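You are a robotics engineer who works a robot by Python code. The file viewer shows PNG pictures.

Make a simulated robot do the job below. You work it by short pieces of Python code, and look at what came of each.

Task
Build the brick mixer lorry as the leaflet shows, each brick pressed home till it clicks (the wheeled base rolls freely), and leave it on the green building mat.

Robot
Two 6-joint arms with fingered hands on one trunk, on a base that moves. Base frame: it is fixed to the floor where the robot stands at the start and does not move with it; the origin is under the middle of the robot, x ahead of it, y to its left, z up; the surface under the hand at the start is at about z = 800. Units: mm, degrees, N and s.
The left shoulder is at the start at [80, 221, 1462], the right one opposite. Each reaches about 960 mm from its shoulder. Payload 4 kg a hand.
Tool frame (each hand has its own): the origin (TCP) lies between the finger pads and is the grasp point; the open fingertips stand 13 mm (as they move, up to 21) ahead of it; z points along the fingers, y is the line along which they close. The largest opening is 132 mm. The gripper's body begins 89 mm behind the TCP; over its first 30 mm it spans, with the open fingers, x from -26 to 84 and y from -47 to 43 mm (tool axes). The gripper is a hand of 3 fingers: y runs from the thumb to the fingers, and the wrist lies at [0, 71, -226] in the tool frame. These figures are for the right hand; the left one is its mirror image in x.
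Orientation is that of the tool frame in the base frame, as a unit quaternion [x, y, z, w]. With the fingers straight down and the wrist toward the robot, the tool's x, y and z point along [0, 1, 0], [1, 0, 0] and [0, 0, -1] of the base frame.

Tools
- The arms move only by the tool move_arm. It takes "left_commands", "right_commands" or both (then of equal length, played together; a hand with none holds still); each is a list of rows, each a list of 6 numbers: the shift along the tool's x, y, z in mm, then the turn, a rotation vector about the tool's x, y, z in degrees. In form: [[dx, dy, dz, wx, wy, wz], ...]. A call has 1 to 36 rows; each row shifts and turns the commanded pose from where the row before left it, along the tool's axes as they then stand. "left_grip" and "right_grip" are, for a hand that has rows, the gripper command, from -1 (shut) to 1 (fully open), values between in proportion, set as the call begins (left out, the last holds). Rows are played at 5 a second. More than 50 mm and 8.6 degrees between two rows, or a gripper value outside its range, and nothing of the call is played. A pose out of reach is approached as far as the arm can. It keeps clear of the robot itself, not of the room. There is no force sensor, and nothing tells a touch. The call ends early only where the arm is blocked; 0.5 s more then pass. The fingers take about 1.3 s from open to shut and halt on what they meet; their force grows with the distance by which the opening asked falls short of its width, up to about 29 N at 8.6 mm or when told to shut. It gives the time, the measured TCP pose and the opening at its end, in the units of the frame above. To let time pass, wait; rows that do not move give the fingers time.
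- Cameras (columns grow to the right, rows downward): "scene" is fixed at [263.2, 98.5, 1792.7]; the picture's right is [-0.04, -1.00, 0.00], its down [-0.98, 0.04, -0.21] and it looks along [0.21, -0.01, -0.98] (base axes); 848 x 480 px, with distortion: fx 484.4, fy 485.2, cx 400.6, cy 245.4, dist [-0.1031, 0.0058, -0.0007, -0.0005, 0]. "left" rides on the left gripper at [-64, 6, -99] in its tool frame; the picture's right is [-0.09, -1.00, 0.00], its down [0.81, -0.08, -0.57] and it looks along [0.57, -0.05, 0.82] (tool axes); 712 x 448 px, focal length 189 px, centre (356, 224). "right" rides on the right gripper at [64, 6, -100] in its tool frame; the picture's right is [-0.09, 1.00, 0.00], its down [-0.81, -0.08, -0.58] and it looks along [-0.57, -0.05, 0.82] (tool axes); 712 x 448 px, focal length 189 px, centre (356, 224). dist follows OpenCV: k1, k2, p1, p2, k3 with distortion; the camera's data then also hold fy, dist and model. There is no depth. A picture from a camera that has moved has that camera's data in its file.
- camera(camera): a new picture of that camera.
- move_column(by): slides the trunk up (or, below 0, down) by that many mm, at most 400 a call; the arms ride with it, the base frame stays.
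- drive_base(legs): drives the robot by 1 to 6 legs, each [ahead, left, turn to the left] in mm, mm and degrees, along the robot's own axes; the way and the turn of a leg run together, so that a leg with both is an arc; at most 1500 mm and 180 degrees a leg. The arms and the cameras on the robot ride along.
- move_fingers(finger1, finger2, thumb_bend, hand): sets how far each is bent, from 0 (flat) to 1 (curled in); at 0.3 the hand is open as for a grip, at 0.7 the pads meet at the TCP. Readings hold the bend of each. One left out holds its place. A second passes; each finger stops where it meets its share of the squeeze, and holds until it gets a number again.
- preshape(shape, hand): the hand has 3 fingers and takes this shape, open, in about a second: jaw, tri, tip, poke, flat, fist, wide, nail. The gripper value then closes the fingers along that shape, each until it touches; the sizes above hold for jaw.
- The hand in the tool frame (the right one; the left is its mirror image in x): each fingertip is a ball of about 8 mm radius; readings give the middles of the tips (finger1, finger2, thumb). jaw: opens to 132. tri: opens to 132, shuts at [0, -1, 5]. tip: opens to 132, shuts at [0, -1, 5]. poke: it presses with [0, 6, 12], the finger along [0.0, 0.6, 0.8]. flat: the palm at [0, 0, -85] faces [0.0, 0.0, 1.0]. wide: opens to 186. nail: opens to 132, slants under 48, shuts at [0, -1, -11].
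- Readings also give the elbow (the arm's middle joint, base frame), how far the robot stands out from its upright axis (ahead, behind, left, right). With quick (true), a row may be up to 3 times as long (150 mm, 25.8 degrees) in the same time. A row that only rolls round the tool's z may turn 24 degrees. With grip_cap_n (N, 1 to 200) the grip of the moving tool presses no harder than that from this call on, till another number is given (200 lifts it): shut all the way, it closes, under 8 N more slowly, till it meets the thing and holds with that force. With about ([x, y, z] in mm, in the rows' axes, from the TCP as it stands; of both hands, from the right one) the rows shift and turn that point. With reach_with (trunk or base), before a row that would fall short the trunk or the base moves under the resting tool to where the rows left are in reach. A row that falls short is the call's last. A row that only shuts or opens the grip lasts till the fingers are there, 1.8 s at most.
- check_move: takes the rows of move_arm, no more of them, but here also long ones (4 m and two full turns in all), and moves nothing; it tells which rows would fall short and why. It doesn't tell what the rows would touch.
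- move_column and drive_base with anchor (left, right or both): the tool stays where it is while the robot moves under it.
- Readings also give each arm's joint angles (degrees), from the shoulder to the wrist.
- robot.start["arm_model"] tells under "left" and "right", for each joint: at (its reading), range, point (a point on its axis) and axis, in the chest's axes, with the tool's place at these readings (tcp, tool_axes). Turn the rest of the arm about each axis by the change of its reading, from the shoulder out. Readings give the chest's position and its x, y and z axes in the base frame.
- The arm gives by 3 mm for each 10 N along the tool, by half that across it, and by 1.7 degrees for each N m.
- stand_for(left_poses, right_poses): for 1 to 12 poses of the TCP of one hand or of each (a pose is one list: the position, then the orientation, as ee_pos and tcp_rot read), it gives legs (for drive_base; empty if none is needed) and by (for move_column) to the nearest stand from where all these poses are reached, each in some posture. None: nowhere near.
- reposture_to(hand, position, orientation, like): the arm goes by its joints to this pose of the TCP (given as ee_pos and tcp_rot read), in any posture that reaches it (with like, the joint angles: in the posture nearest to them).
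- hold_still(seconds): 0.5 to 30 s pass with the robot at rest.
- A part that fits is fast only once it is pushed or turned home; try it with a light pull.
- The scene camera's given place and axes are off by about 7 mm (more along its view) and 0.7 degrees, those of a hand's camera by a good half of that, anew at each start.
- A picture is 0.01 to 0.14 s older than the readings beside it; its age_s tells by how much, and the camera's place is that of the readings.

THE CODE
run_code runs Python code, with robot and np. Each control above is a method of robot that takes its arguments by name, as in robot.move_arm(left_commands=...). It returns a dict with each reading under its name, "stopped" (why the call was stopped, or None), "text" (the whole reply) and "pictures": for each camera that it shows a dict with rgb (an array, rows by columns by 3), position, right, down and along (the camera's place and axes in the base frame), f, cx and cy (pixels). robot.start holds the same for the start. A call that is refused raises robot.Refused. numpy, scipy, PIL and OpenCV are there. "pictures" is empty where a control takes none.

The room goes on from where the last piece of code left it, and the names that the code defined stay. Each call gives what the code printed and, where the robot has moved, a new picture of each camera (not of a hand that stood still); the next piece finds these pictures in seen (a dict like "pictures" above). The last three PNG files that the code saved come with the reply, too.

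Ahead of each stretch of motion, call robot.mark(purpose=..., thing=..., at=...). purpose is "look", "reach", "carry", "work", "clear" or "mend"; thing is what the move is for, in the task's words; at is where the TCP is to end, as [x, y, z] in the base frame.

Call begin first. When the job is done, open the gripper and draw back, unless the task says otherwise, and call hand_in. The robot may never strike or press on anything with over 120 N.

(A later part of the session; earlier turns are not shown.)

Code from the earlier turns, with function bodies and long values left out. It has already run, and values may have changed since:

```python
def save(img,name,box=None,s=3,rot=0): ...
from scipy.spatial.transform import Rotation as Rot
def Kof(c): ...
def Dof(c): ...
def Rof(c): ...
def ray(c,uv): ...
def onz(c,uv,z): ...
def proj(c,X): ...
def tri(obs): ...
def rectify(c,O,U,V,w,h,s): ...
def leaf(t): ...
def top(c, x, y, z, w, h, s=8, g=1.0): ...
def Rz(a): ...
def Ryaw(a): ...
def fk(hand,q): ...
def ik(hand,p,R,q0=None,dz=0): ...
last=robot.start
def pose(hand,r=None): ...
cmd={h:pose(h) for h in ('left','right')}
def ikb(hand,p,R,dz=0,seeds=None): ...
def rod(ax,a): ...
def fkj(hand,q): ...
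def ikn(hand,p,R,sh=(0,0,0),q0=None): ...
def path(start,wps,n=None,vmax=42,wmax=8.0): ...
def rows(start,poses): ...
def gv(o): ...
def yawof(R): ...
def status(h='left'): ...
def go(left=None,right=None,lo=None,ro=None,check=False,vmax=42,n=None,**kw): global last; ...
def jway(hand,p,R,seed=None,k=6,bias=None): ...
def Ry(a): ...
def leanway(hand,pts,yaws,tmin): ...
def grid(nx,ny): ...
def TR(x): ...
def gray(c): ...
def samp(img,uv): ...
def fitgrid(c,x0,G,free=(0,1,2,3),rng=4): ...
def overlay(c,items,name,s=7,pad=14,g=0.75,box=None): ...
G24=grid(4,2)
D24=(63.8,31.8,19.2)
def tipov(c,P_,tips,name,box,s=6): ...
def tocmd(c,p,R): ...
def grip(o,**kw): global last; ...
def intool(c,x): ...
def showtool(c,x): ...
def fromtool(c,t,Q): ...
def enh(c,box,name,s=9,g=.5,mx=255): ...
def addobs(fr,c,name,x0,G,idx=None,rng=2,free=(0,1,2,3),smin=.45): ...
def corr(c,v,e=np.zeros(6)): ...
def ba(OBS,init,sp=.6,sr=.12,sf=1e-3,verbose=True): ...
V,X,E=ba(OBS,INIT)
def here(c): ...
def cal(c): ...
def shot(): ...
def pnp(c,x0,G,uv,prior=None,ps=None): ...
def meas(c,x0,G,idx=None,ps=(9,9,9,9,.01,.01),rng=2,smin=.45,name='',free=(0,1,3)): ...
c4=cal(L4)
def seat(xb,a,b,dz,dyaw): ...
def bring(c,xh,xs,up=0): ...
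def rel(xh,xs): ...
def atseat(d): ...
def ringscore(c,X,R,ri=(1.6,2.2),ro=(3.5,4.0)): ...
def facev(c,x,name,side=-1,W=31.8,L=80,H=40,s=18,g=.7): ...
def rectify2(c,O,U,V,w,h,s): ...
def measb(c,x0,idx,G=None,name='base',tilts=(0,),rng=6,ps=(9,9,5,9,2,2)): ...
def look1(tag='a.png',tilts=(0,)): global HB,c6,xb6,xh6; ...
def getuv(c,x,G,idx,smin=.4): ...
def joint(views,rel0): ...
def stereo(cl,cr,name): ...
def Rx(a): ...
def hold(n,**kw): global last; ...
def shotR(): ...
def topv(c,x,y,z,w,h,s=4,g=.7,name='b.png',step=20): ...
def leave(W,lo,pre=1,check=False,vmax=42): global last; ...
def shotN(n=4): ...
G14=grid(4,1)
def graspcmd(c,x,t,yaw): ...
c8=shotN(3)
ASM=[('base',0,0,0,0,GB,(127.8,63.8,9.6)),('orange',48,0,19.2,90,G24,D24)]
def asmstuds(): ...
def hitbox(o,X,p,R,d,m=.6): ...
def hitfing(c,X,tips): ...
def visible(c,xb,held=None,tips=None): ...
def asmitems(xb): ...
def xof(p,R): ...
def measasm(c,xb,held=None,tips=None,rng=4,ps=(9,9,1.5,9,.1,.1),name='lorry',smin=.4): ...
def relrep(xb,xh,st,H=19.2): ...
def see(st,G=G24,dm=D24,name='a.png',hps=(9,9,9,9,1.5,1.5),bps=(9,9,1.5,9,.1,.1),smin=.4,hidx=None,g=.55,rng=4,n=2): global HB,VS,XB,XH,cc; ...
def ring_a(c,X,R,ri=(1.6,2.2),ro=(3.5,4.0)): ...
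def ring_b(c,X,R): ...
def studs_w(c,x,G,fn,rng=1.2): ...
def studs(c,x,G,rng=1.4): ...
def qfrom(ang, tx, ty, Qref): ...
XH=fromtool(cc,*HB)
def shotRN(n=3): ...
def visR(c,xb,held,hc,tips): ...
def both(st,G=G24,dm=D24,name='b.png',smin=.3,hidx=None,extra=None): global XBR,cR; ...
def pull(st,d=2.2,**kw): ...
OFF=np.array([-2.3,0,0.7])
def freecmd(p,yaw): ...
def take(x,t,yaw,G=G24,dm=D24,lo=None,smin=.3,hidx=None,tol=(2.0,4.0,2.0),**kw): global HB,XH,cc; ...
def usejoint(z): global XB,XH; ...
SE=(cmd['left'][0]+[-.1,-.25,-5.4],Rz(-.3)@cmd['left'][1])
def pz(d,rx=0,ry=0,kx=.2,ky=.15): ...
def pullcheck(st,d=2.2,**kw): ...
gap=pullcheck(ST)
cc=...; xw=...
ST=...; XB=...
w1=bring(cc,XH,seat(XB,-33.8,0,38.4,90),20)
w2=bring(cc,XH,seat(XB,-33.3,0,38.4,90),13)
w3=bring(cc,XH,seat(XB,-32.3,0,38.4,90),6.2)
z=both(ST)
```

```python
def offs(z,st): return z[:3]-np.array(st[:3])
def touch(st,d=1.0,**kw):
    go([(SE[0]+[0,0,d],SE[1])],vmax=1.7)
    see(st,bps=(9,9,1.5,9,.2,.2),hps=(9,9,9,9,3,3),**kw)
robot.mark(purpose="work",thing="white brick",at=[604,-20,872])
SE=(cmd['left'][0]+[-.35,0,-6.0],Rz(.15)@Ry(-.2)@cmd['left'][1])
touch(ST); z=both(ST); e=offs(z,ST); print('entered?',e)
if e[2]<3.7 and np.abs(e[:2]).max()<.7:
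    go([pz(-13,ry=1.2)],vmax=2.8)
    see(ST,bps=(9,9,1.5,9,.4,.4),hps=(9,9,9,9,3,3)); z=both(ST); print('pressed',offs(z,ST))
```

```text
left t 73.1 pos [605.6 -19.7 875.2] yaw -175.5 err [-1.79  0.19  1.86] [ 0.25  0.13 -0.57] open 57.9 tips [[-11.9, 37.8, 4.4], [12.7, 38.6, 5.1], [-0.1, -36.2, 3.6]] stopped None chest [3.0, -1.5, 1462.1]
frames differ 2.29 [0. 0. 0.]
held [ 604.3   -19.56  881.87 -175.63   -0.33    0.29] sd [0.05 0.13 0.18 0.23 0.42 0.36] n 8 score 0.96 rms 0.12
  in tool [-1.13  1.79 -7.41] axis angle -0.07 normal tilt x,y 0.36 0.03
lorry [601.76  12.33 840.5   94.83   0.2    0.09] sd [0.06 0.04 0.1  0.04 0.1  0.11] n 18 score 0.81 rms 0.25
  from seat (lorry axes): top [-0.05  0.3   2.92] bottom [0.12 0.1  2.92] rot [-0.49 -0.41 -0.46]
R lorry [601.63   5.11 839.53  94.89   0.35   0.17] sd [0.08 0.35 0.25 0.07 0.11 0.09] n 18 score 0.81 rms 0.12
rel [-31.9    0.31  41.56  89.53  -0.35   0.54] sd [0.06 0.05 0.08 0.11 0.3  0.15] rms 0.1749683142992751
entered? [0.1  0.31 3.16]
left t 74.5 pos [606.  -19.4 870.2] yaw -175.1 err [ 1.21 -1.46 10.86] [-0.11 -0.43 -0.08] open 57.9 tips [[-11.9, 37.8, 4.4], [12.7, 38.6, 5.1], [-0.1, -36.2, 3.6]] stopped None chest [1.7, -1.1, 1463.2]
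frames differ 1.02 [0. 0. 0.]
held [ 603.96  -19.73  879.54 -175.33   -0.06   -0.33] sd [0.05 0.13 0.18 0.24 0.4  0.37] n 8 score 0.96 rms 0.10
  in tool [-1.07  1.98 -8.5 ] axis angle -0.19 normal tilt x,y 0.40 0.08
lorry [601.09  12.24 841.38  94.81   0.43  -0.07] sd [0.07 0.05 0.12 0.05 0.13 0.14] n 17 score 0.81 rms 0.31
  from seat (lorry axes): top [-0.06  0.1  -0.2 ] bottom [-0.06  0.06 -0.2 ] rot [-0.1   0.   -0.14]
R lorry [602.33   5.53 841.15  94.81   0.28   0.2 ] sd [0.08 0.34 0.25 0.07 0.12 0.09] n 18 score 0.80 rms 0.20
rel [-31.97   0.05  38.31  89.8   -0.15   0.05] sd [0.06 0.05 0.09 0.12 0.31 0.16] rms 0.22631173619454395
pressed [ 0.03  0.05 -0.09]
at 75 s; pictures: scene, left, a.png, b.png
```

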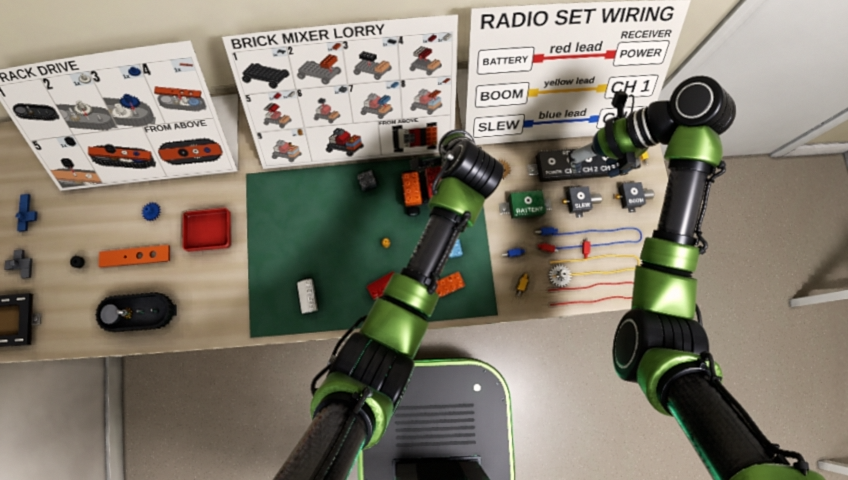

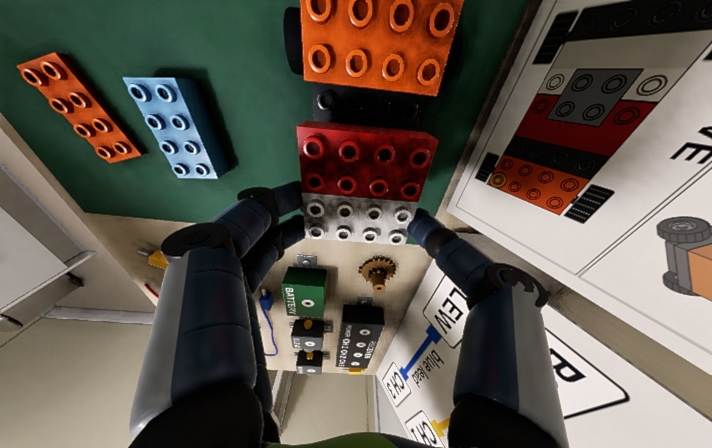

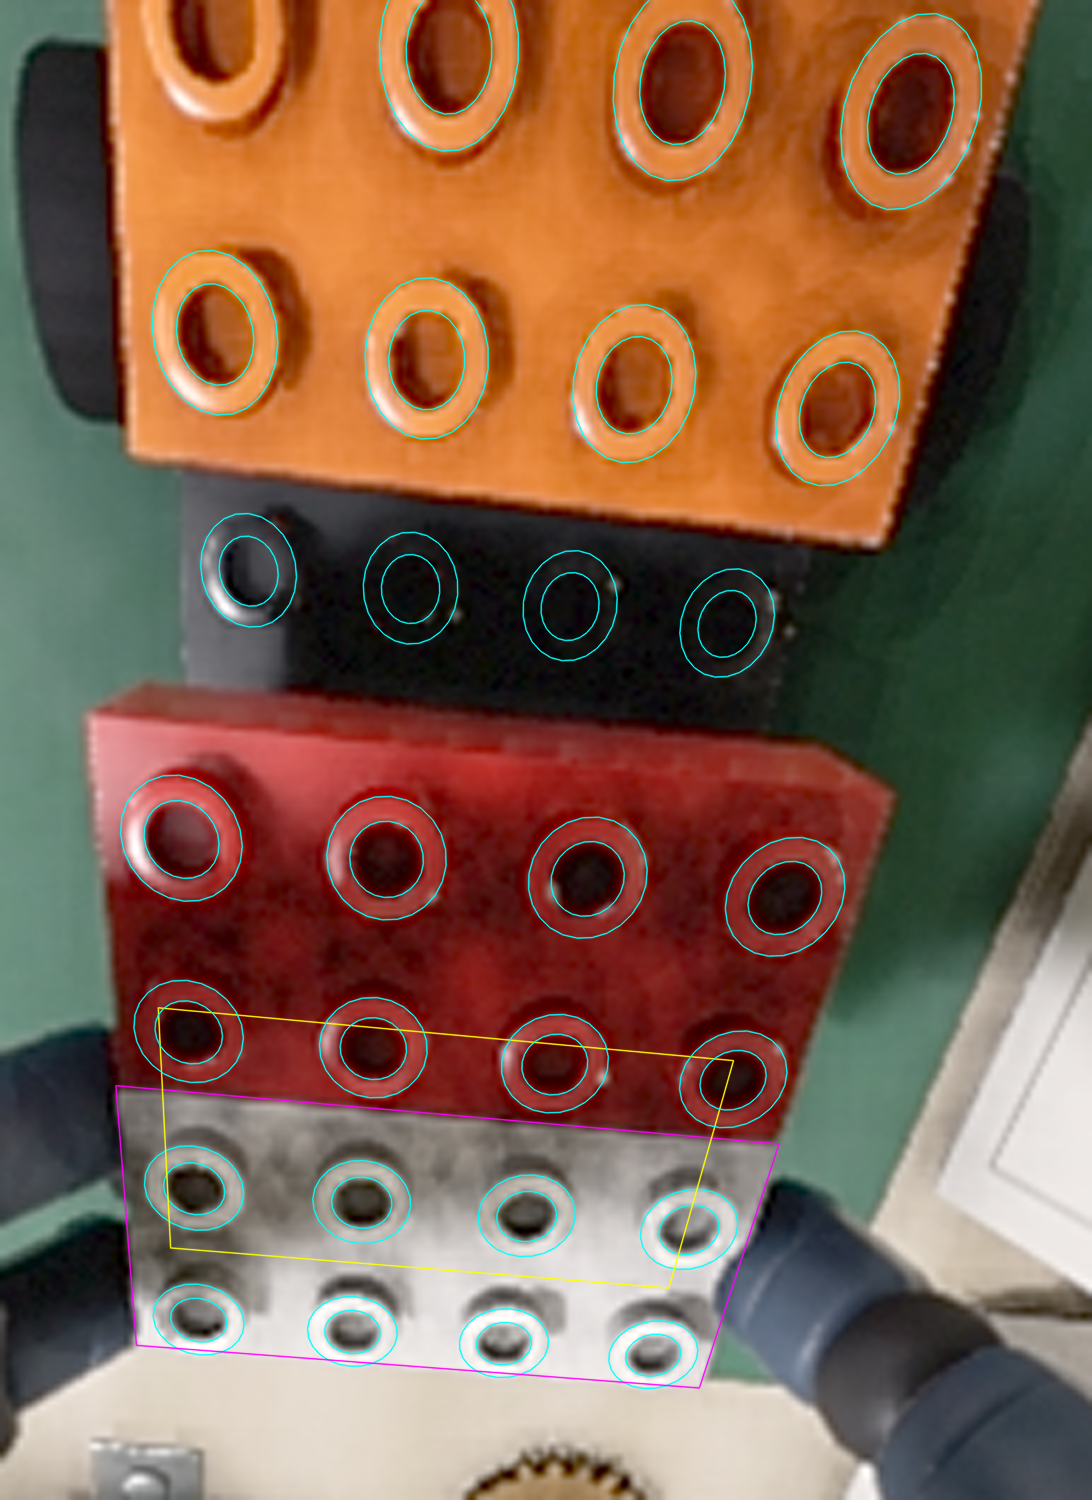

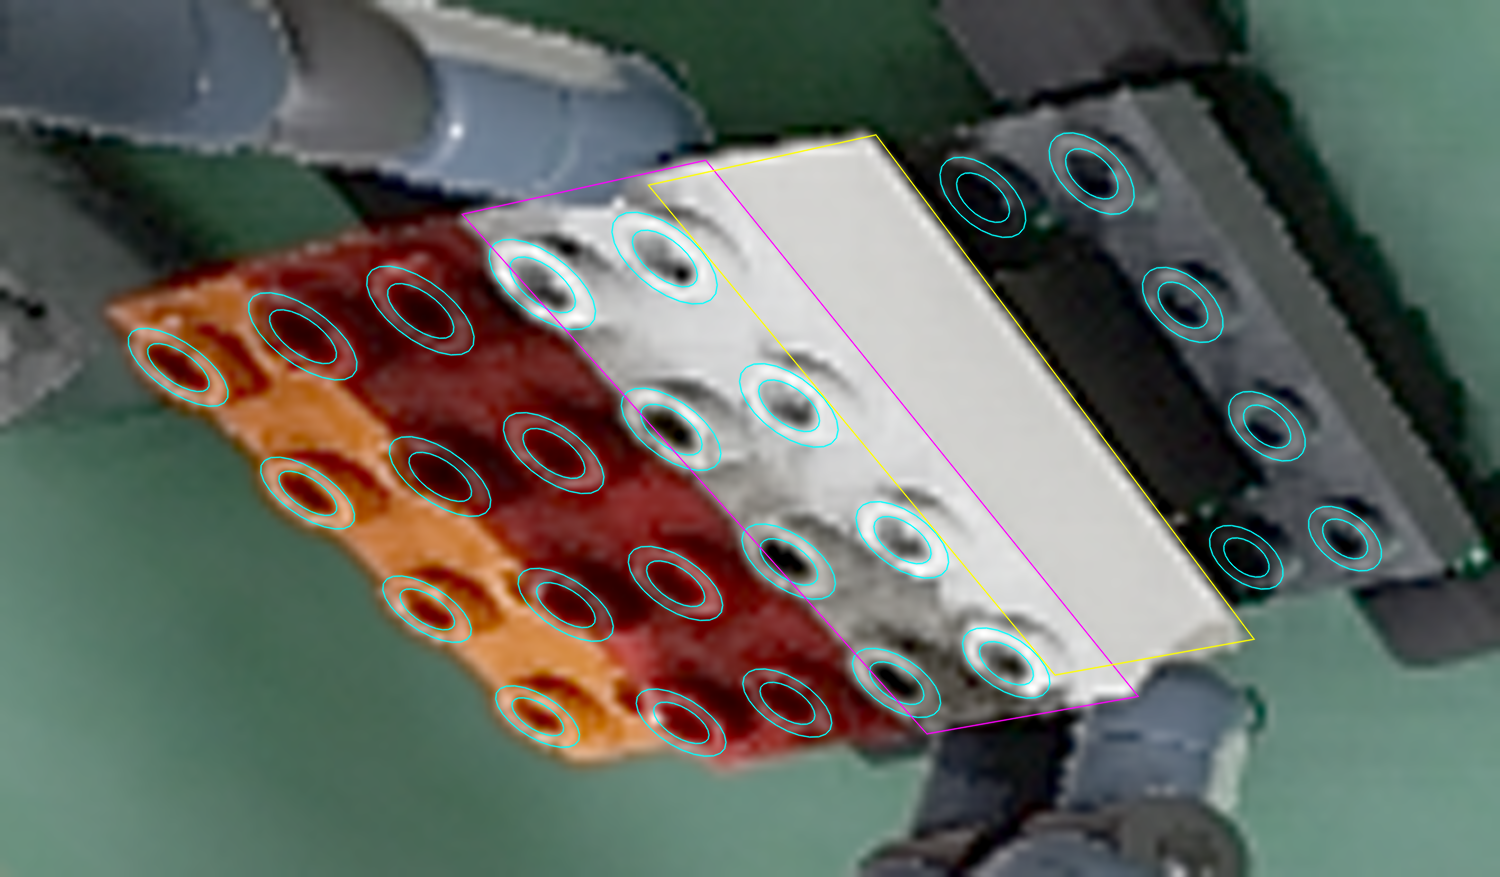

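```python
gap=pullcheck(ST)
T_=[('rs pick',(405,124,821),-62.5),('rs hov',(405,124,875),-62.5),('rs place',(601,12,880),4.7),('rs place',(601,12,893),4.7),('rs hover',(601,12,925),4.7),
('ws pick',(387,282,821),9.2),('ws hov',(387,282,870),9.2),('ws place',(604,-20,880),-175.3),('ws hover',(604,-20,925),-175.3),
('grey',(631,153.5,823),-162),('grey2',(631,153.5,823),-72),('grey place',(602,-4,912),-175.3),('blue',(472.7,-5.5,822),-81.5),('blue place',(597,60,858),-175.3),('plate',(401.5,-6.7,817),-68),('plate hov',(401.5,-6.7,865),-68)]
for dz in (0,60,120):
    print('--- trunk',dz)
    for n,p,y in T_:
        q,e,mg=ikn('left',p,Ryaw(y),(0,0,dz),q0=[0,20,0,60,-20,-80,float(np.clip(y,-140,140))]); print('%-11s'%n,p,q.round(0),round(e,1),round(mg))
print(last['trunk travel left (down, up)'])
```

```text
left t 76.1 pos [604.1 -18.7 872.8] yaw -175.1 err [-3.29  1.19 -1.74] [ 0.33  0.06 -0.08] open 58.0 tips [[-11.9, 37.8, 4.4], [12.7, 38.6, 5.1], [-0.1, -36.2, 3.6]] stopped None chest [4.7, -2.0, 1463.1]
frames differ 7.27 [0. 0. 0.]
held [ 601.4   -17.76  882.6  -175.33    0.57    0.19] sd [0.05 0.12 0.18 0.24 0.42 0.38] n 8 score 0.95 rms 0.09
  in tool [-1.3   1.96 -7.34] axis angle -0.19 normal tilt x,y -0.60 0.16
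lorry [599.05  13.53 843.73  94.84  -0.33   0.95] sd [0.06 0.04 0.11 0.04 0.11 0.11] n 18 score 0.77 rms 0.27
  from seat (lorry axes): top [-0.01  0.07 -0.05] bottom [ 0.15  0.13 -0.05] rot [ 0.14 -0.38 -0.17]
gap after pull -0.05
--- trunk 0
rs pick     (405, 124, 821) [ -24.    2.    0.   87.  -27. -119.  -46.] 0.0 -4
rs hov      (405, 124, 875) [ -24.    1.    0.   97.  -30. -127.  -51.] 0.0 -12
rs place    (601, 12, 880) [ -19.   52.    0.   16.   15. -106.   23.] 0.0 9
rs place    (601, 12, 893) [ -19.   48.    0.   28.   16. -112.   25.] 0.0 3
rs hover    (601, 12, 925) [ -19.   44.    0.   40.   17. -121.   27.] 0.0 -6
ws pick     (387, 282, 821) [  11.    1.    0.   88.   -2. -129.   -3.] 0.0 -14
ws hov      (387, 282, 870) [  11.    0.    0.   97.   -2. -137.   -3.] 0.0 -22
ws place    (604, -20, 880) [ -28.   21.    0.   71.  -24.  -60. -141.] 0.0 31
ws hover    (604, -20, 925) [ -28.   21.    0.   79.  -22.  -67. -144.] 0.0 28
grey        (631, 153.5, 823) [ -10.   19.    0.   66.  -23.  -50. -142.] 0.0 30
grey2       (631, 153.5, 823) [-13.  47.   0.  17. -33. -88. -50.] 0.0 15
grey place  (602, -4, 912) [ -27.   20.    0.   79.  -22.  -65. -145.] 0.0 27
blue        (472.7, -5.5, 822) [ -36.   20.    0.   63.  -29. -111.  -49.] 0.0 4
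blue place  (597, 60, 858) [ -20.   15.    0.   77.  -19.  -56. -149.] 0.0 23
plate       (401.5, -6.7, 817) [ -40.   12.    0.   74.  -21. -121.  -33.] 0.0 -6
plate hov   (401.5, -6.7, 865) [ -40.   11.    0.   83.  -23. -128.  -37.] 0.0 -13
--- trunk 60
rs pick     (405, 124, 821) [ -24.    4.    0.   74.  -25. -110.  -41.] 0.0 5
rs hov      (405, 124, 875) [ -24.    2.    0.   86.  -27. -118.  -45.] 0.0 -3
rs place    (601, 12, 880) [ -19.   48.    0.   17.   15. -102.   21.] 31.5 13
rs place    (601, 12, 893) [ -19.   47.    0.   21.   15. -104.   22.] 23.5 11
rs hover    (601, 12, 925) [ -19.   54.    0.   10.   15. -101.   21.] 9.9 8
ws pick     (387, 282, 821) [  11.    3.    0.   76.   -1. -119.   -2.] 0.0 -4
ws hov      (387, 282, 870) [  11.    1.    0.   86.   -2. -127.   -2.] 0.0 -12
ws place    (604, -20, 880) [ -28.   23.    0.   58.  -27.  -50. -135.] 0.0 37
ws hover    (604, -20, 925) [ -28.   22.    0.   68.  -24.  -57. -140.] 0.0 32
grey        (631, 153.5, 823) [ -10.   23.    0.   49.  -29.  -39. -134.] 0.0 38
grey2       (631, 153.5, 823) [-13.  51.   0.   0. -33. -76. -43.] 33.5 -2
grey place  (602, -4, 912) [ -27.   20.    0.   68.  -24.  -55. -141.] 0.0 31
blue        (472.7, -5.5, 822) [ -36.   25.    0.   46.  -28. -100.  -43.] 0.0 15
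blue place  (597, 60, 858) [ -20.   17.    0.   64.  -22.  -46. -145.] 0.0 27
plate       (401.5, -6.7, 817) [ -40.   15.    0.   59.  -19. -110.  -29.] 0.0 5
plate hov   (401.5, -6.7, 865) [ -40.   13.    0.   71.  -20. -119.  -32.] 0.0 -4
--- trunk 120
rs pick     (405, 124, 821) [-24.   9.   0.  58. -24. -99. -36.] 0.0 16
rs hov      (405, 124, 875) [ -24.    4.    0.   73.  -25. -109.  -40.] 0.0 6
rs place    (601, 12, 880) [-19.  48.   0.   9.  14. -93.  19.] 63.5 7
rs place    (601, 12, 893) [-19.  48.   0.  10.  14. -94.  20.] 54.9 8
rs hover    (601, 12, 925) [-19.  49.   0.  13.  14. -97.  20.] 36.1 11
ws pick     (387, 282, 821) [  11.    7.    0.   59.   -1. -107.   -2.] 0.0 8
ws hov      (387, 282, 870) [  11.    4.    0.   73.   -1. -117.   -2.] 0.0 -2
ws place    (604, -20, 880) [ -28.   29.    0.   38.  -35.  -37. -124.] 0.0 36
ws hover    (604, -20, 925) [ -28.   24.    0.   54.  -29.  -47. -133.] 0.0 39
grey        (631, 153.5, 823) [ -10.   31.    0.   25.  -43.  -25. -118.] 8.8 23
grey2       (631, 153.5, 823) [-13.  47.   0.   0. -32. -72. -42.] 70.3 -2
grey place  (602, -4, 912) [ -27.   23.    0.   53.  -28.  -45. -134.] 0.0 38
blue        (472.7, -5.5, 822) [-36.  32.   0.  23. -27. -86. -36.] 11.5 21
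blue place  (597, 60, 858) [ -20.   22.    0.   45.  -29.  -34. -135.] 0.0 37
plate       (401.5, -6.7, 817) [-40.  23.   0.  35. -18. -95. -24.] 0.0 20
plate hov   (401.5, -6.7, 865) [ -40.   16.    0.   55.  -18. -107.  -28.] 0.0 8
[-715.0, 125.0]
at 76 s; pictures: scene, left, a.png
```

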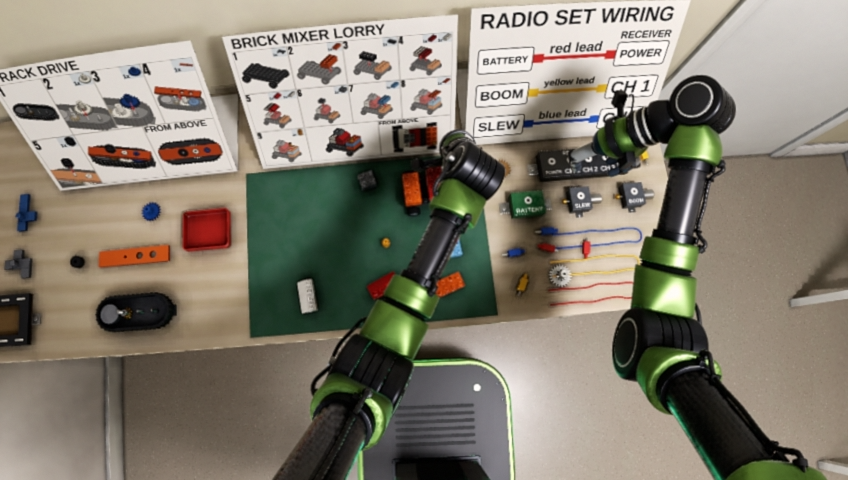

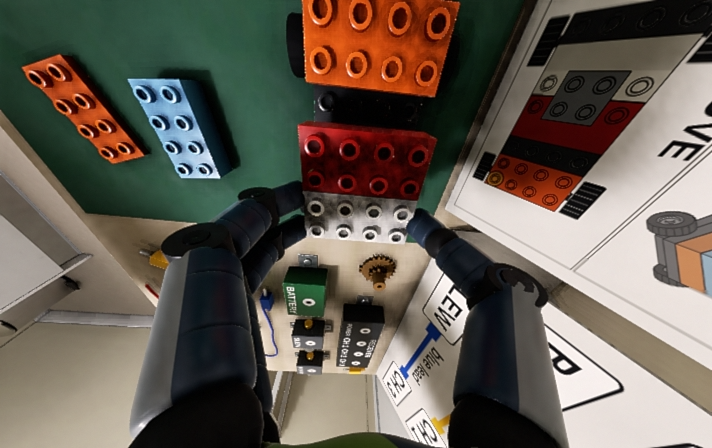

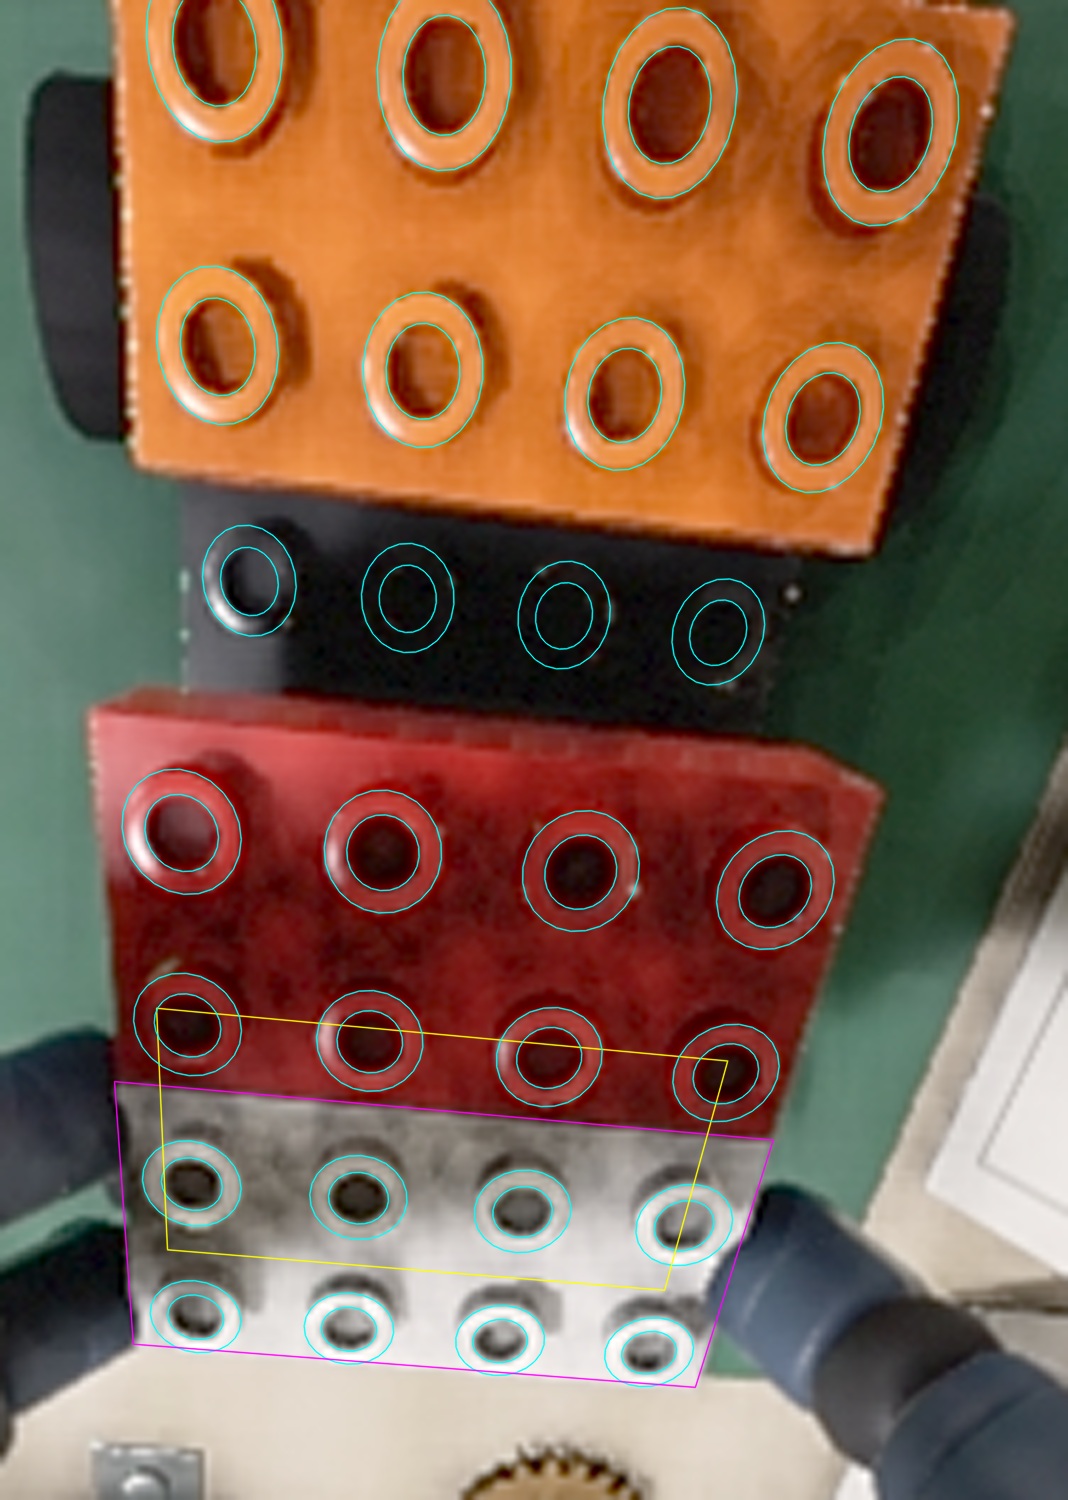

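```python
def mgn(p,y,sh):
    q,e,mg=ikn('left',p,Ryaw(y),sh,q0=[0,20,0,60,-20,-80,float(np.clip(y,-140,140))])
    return -99 if e>.5 else min(mg,(q[3]-12)*.5)
TS=dict(rsp=[((405,124,818),-62.5),((405,124,862),-62.5)],rsq=[((601,12,872),4.7),((601,12,910),4.7)],wsp=[((387,282,818),9.2),((387,282,850),9.2)],
 wsq=[((604,-20,872),-175.3),((604,-20,920),-175.3)],gp=[((631,153.5,823),-162),((631,153.5,870),-162)],gq=[((602,-4,900),-175.3),((602,-4,940),-175.3)],
 bp=[((472.7,-5.5,822),-81.5),((472.7,-5.5,870),-81.5)],bq=[((597,60,855),-175.3),((597,60,920),-175.3)],pp=[((401.5,-6.7,817),-68),((401.5,-6.7,860),-68)])
import time; t0=time.time()
for dx,dy in ((0,0),(60,0),(100,0),(60,-40),(100,-40)):
    for dz in (0,40,80,120):
        print(dx,dy,dz,{k:round(min(mgn(p,y,(dx,dy,dz)) for p,y in v)) for k,v in TS.items()})
print(time.time()-t0)
xw8=meas(c8,[388.33,274,828.2,9.17],G14,[0,1,2],ps=(9,9,.7,9,.01,.01),rng=3,name='ws')
facev(c8,xw8+np.array([0,0,0,90,0,0]),'a.png',side=1,W=63.8,L=70,H=36,g=.9)
xrs=meas(c4,[397.8,120.5,828.2,-62.5],G14,[1,2,3],ps=(9,9,.7,9,.01,.01),rng=3,name='rs')
facev(c4,xrs+np.array([0,0,0,90,0,0]),'b.png',side=-1,W=63.8,L=70,H=36,g=.7)
```

```text
0 0 0 {'rsp': -10, 'rsq': -99, 'wsp': -19, 'wsq': 28, 'gp': 26, 'gq': 25, 'bp': -4, 'bq': 19, 'pp': -13}
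0 0 40 {'rsp': -4, 'rsq': -99, 'wsp': -12, 'wsq': 25, 'gp': 22, 'gq': 28, 'bp': 3, 'bq': 21, 'pp': -6}
0 0 80 {'rsp': 2, 'rsq': -99, 'wsp': -5, 'wsq': 19, 'gp': 14, 'gq': 24, 'bp': 10, 'bq': 23, 'pp': 1}
0 0 120 {'rsp': 9, 'rsq': -99, 'wsp': 2, 'wsq': 11, 'gp': -99, 'gq': 19, 'bp': -99, 'bq': 16, 'pp': 9}
60 0 0 {'rsp': -13, 'rsq': -12, 'wsp': -19, 'wsq': 30, 'gp': 26, 'gq': 27, 'bp': -9, 'bq': 21, 'pp': -16}
60 0 40 {'rsp': -7, 'rsq': -5, 'wsp': -13, 'wsq': 31, 'gp': 29, 'gq': 30, 'bp': -3, 'bq': 23, 'pp': -10}
60 0 80 {'rsp': -1, 'rsq': -99, 'wsp': -6, 'wsq': 27, 'gp': 24, 'gq': 31, 'bp': 4, 'bq': 26, 'pp': -3}
60 0 120 {'rsp': 6, 'rsq': -99, 'wsp': 1, 'wsq': 21, 'gp': 17, 'gq': 27, 'bp': 11, 'bq': 25, 'pp': 4}
100 0 0 {'rsp': -14, 'rsq': -16, 'wsp': -19, 'wsq': 32, 'gp': 27, 'gq': 29, 'bp': -11, 'bq': 23, 'pp': -18}
100 0 40 {'rsp': -8, 'rsq': -9, 'wsp': -12, 'wsq': 35, 'gp': 30, 'gq': 32, 'bp': -5, 'bq': 25, 'pp': -12}
100 0 80 {'rsp': -2, 'rsq': -2, 'wsp': -5, 'wsq': 31, 'gp': 29, 'gq': 35, 'bp': 1, 'bq': 28, 'pp': -5}
100 0 120 {'rsp': 5, 'rsq': 3, 'wsp': 1, 'wsq': 26, 'gp': 23, 'gq': 31, 'bp': 8, 'bq': 29, 'pp': 2}
60 -40 0 {'rsp': -10, 'rsq': -15, 'wsp': -19, 'wsq': 25, 'gp': 20, 'gq': 22, 'bp': -7, 'bq': 15, 'pp': -15}
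60 -40 40 {'rsp': -4, 'rsq': -8, 'wsp': -12, 'wsq': 28, 'gp': 23, 'gq': 25, 'bp': -2, 'bq': 17, 'pp': -9}
60 -40 80 {'rsp': 2, 'rsq': 0, 'wsp': -5, 'wsq': 29, 'gp': 25, 'gq': 27, 'bp': 5, 'bq': 20, 'pp': -3}
60 -40 120 {'rsp': 8, 'rsq': -99, 'wsp': 2, 'wsq': 24, 'gp': 18, 'gq': 29, 'bp': 11, 'bq': 22, 'pp': 4}
100 -40 0 {'rsp': -10, 'rsq': -18, 'wsp': -18, 'wsq': 27, 'gp': 20, 'gq': 24, 'bp': -10, 'bq': 17, 'pp': -17}
100 -40 40 {'rsp': -5, 'rsq': -12, 'wsp': -11, 'wsq': 30, 'gp': 23, 'gq': 27, 'bp': -4, 'bq': 19, 'pp': -11}
100 -40 80 {'rsp': 1, 'rsq': -5, 'wsp': -5, 'wsq': 33, 'gp': 26, 'gq': 30, 'bp': 2, 'bq': 22, 'pp': -4}
100 -40 120 {'rsp': 7, 'rsq': 3, 'wsp': 2, 'wsq': 28, 'gp': 24, 'gq': 33, 'bp': 8, 'bq': 24, 'pp': 3}
2.7589545249938965
ws [388.49 273.23 827.55   9.18   0.     0.  ] sd [0.29 0.36 0.44 0.23 0.01 0.01] n 3 score 0.98 rms 0.04
code29:7: RuntimeWarning: invalid value encountered in power
  p,R=TR(x); O_=p+R@np.array([-L/2,side*W/2,4]); im=rectify2(c,O_,R[:,0],-R[:,2],L,H,s); im=(255*(im/255.)**g).astype(np.uint8)
code29:7: RuntimeWarning: invalid value encountered in cast
  p,R=TR(x); O_=p+R@np.array([-L/2,side*W/2,4]); im=rectify2(c,O_,R[:,0],-R[:,2],L,H,s); im=(255*(im/255.)**g).astype(np.uint8)
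rs [399.06 120.12 829.7  -61.79   0.     0.  ] sd [0.55 0.08 0.49 0.37 0.01 0.01] n 3 score 1.00 rms 0.17
at 76 s; pictures: a.png, b.png
```

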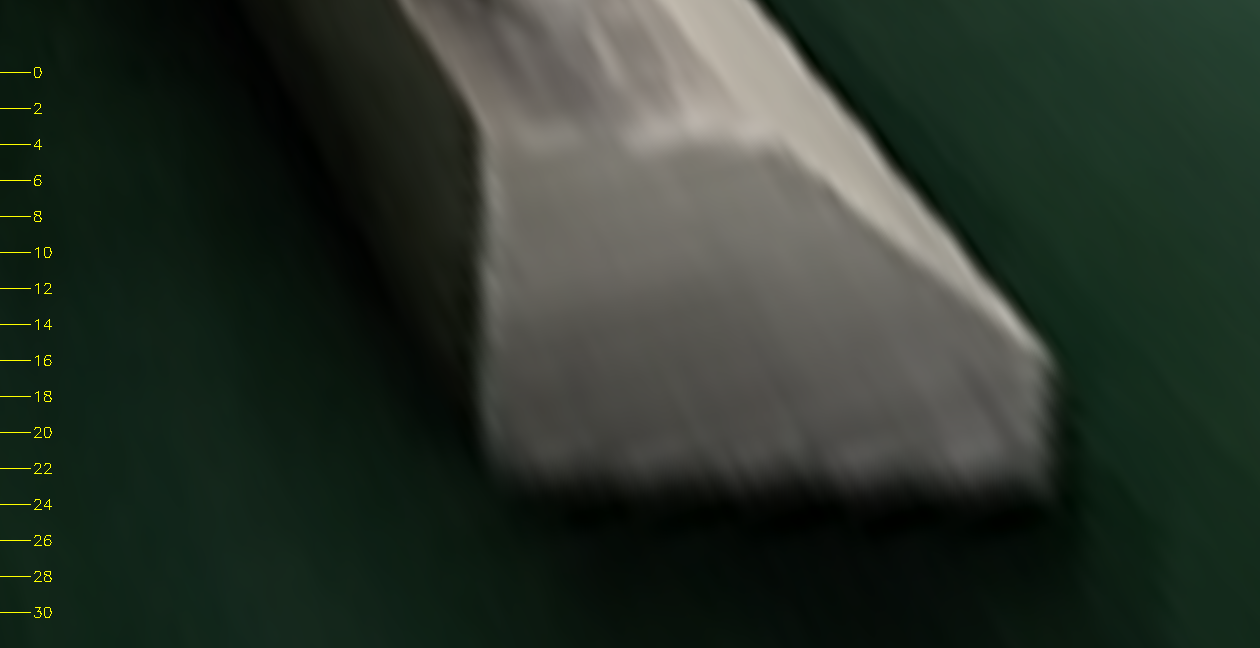

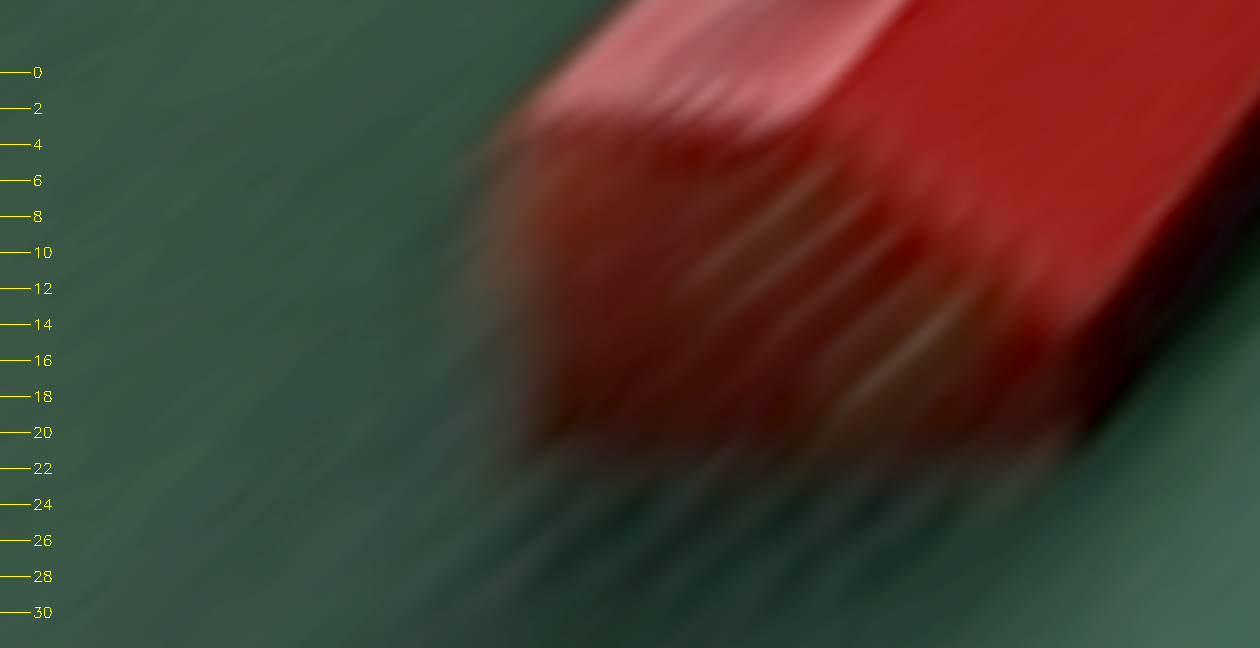

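```python
W=[freecmd((604,-18,930),-175),freecmd((590,12,920),-120),freecmd((600,12,905),-60)]+[freecmd((601,12,z),4.7) for z in (880,885,890,895,900,905,910,890,875,870,865,860)]
print(robot.check_move(left_commands=rows(cmd['left'],W))['text'])
for dy in (0,-50,-90):
  for dz in (-10,0,10,20,30,40,50):
    out=[]
    for z in (872,888,898,910):
        q,e,mg=ikn('left',(601-(3.5 if z<880 else 0),12,z),Ryaw(4.7),(0,dy,dz),q0=[-19,45,0,35,15,-110,23]); out.append((int(q[3]),int(q[5]),round(e)))
    print(dy,dz,out)
```

```text
left hand would fall short: row 9, 10, 13, 14, 15 (row 9: joint 5 at its end (1 is at the shoulder); short by 5.0 mm and 0.0 degrees; no clear posture reaches the last pose from here; it does with the base 450.0 mm ahead and 0.0 to the left; it does with the tool turned by [2.0, -30.0, 0.0] degrees about the base axes; with reach_with the robot looks for a place from which the rows are in reach)
left fingertips at the last pose, as now bent (base frame): [[640.0, 3.0, 854.0], [638.0, 27.0, 854.0], [565.0, 9.0, 856.0]]
0 -10 [(24, -109, 0), (30, -114, 0), (34, -116, 0), (38, -119, 0)]
0 0 [(12, -102, 1), (24, -110, 0), (30, -114, 0), (35, -117, 0)]
0 10 [(5, -98, 7), (12, -103, 0), (24, -110, 0), (31, -114, 0)]
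0 20 [(5, -97, 12), (11, -102, 8), (12, -103, 0), (26, -111, 0)]
0 30 [(5, -97, 17), (5, -98, 12), (11, -102, 8), (16, -105, 0)]
0 40 [(5, -96, 22), (5, -97, 16), (5, -98, 12), (0, -96, 4)]
0 50 [(5, -95, 27), (5, -96, 21), (5, -97, 16), (5, -98, 11)]
-50 -10 [(36, -116, 0), (40, -119, 0), (43, -121, 0), (46, -124, 0)]
-50 0 [(32, -113, 0), (36, -117, 0), (40, -119, 0), (43, -122, 0)]
-50 10 [(27, -110, 0), (32, -114, 0), (36, -117, 0), (40, -120, 0)]
-50 20 [(18, -105, 0), (27, -111, 0), (32, -114, 0), (37, -117, 0)]
-50 30 [(9, -99, 4), (19, -106, 0), (27, -111, 0), (33, -115, 0)]
-50 40 [(5, -97, 11), (19, -105, 4), (19, -106, 0), (28, -111, 0)]
-50 50 [(5, -96, 16), (5, -97, 10), (19, -105, 4), (21, -107, 0)]
-90 -10 [(41, -119, 0), (44, -122, 0), (47, -124, 0), (50, -126, 0)]
-90 0 [(38, -117, 0), (41, -120, 0), (44, -122, 0), (47, -124, 0)]
-90 10 [(34, -114, 0), (38, -117, 0), (41, -120, 0), (45, -122, 0)]
-90 20 [(29, -111, 0), (34, -115, 0), (38, -117, 0), (42, -120, 0)]
-90 30 [(22, -106, 0), (29, -112, 0), (34, -115, 0), (39, -118, 0)]
-90 40 [(18, -104, 3), (22, -107, 0), (29, -112, 0), (35, -115, 0)]
-90 50 [(10, -99, 11), (15, -103, 2), (22, -107, 0), (30, -112, 0)]
at 76 s; pictures: scene
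```

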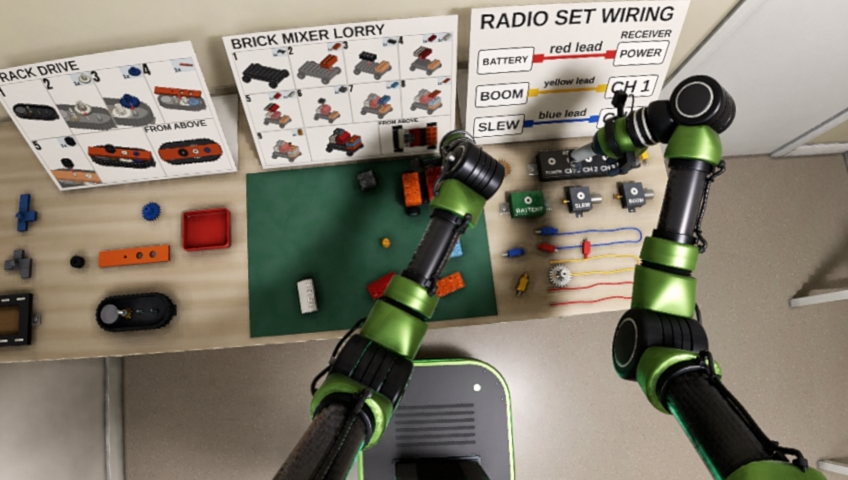

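```python
ASM.append(('white',-32,0,38.4,90,G24,D24))
def column(by,**kw):
    global last
    last=robot.move_column(by=by,**kw)
    for h in cmd:
        if kw.get('anchor') not in (h,'both'): cmd[h]=(cmd[h][0]+[0,0,by],cmd[h][1])
    status(); print(last['trunk travel left (down, up)'])
def autolean(Pt,need=3.0):
    sh=np.array([80,221.]); L=[]; q=np.array(last['left_joint angles'],float)
    def lean(p,R,t):
        a=np.r_[p[:2]-sh,0]; a/=np.linalg.norm(a); return Rot.from_rotvec(np.cross(a,[0,0,1.])*t,degrees=True).as_matrix()@R
    for p,R in Pt:
        for t in np.arange(0,40,1.):
            s=q.copy(); s[3]=max(s[3],35); q1,e,mg=ikn('left',p+OFF,lean(p,R,t),q0=s)
            if e<.5 and q1[5]>-115+need and q1[3]>12: break
        q=q1; L.append(t)
    L=np.array(L); M=L.copy()
    for i in range(len(L)): M[i]=max(L[j]-3.0*abs(i-j) for j in range(len(L)))
    M[-1]=L[-1]; print('lean',M)
    return [(p,lean(p,R,t)) for (p,R),t in zip(Pt,M)]
def run(Pt,lo=None,pre=0,check=False,**kw):
    global last
    rr=[[0.]*6]*pre+rows(cmd['left'],Pt); a=np.array(rr)
    t=robot.check_move(left_commands=rr)['text']; ok='every row' in t and np.linalg.norm(a[:,3:],axis=1).max()<8.6
    if check or not ok: print(len(rr),'rows, max turn',np.linalg.norm(a[:,3:],axis=1).max(),t); return False
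    if lo is not None: kw['left_grip']=gv(lo)
    last=robot.move_arm(left_commands=rr,**kw); cmd['left']=Pt[-1]; status()
    if last['stopped']: print(last['text'])
    return True
go([(SE[0]+[0,0,-0.3],SE[1])],n=2)
robot.mark(purpose="clear",thing="white brick",at=[604,-19,952])
grip(80); column(80)
robot.mark(purpose="reach",thing="red slope",at=[405,124,818])
Pt=autolean(path(cmd['left'],[freecmd((505,55,925),-120),freecmd((405.5,124,860),-62.3)],wmax=7.3),need=1.5)
run(Pt)
cc=shotN(2)
xrs=meas(cc,[398.5,120.3,828.2,-62],G14,ps=(9,9,.7,9,.01,.01),rng=3,name='rs'); showtool(cc,xrs)
enh(cc,(280,130,440,250),'a.png',9,.7)
```

```text
left t 76.8 pos [605.  -19.5 873.1] yaw -175.1 err [-2.39  0.39  1.06] [ 0.33  0.06 -0.08] open 57.9 tips [[-11.9, 37.8, 4.4], [12.7, 38.6, 5.1], [-0.1, -36.2, 3.6]] stopped None chest [4.6, -2.0, 1463.1]
left t 77.9 pos [604.9 -19.5 873.1] yaw -175.1 err [-2.49  0.39  1.06] [ 0.33  0.06 -0.08] open 79.9 tips [[-11.5, 47.4, 4.9], [11.9, 48.2, 5.1], [0.2, -49.2, 4.1]] stopped None chest [4.5, -2.0, 1463.1]
left t 79.6 pos [605.1 -19.2 950.4] yaw -175.1 err [-2.29  0.69 -1.64] [ 0.33  0.06 -0.08] open 80.0 tips [[-11.5, 47.4, 4.9], [11.9, 48.2, 5.1], [0.2, -49.2, 4.1]] stopped None chest [5.9, -2.1, 1539.9]
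[-795.0, 45.0]
lean [0. 0. 0. 0. 0. 0. 0. 0. 0. 0. 0. 0. 0. 0. 0. 0.]
left t 83.3 pos [403.8 124.8 859.7] yaw -62.7 err [-4.   0.8  0.4] [ 0.17 -0.2  -0.41] open 80.0 tips [[-11.5, 47.4, 4.9], [11.9, 48.2, 5.1], [0.2, -49.2, 4.1]] stopped None chest [3.4, -0.4, 1541.0]
frames differ 1.3 [0. 0. 0.]
rs [397.32 119.7  828.44 -61.99  -0.    -0.  ] sd [0.14 0.12 0.38 0.19 0.01 0.01] n 4 score 0.90 rms 0.11
  in tool [-9.14  1.3  31.36] axis angle 0.72 normal tilt x,y 0.52 -0.01
at 83 s; pictures: scene, right, left, a.png
```

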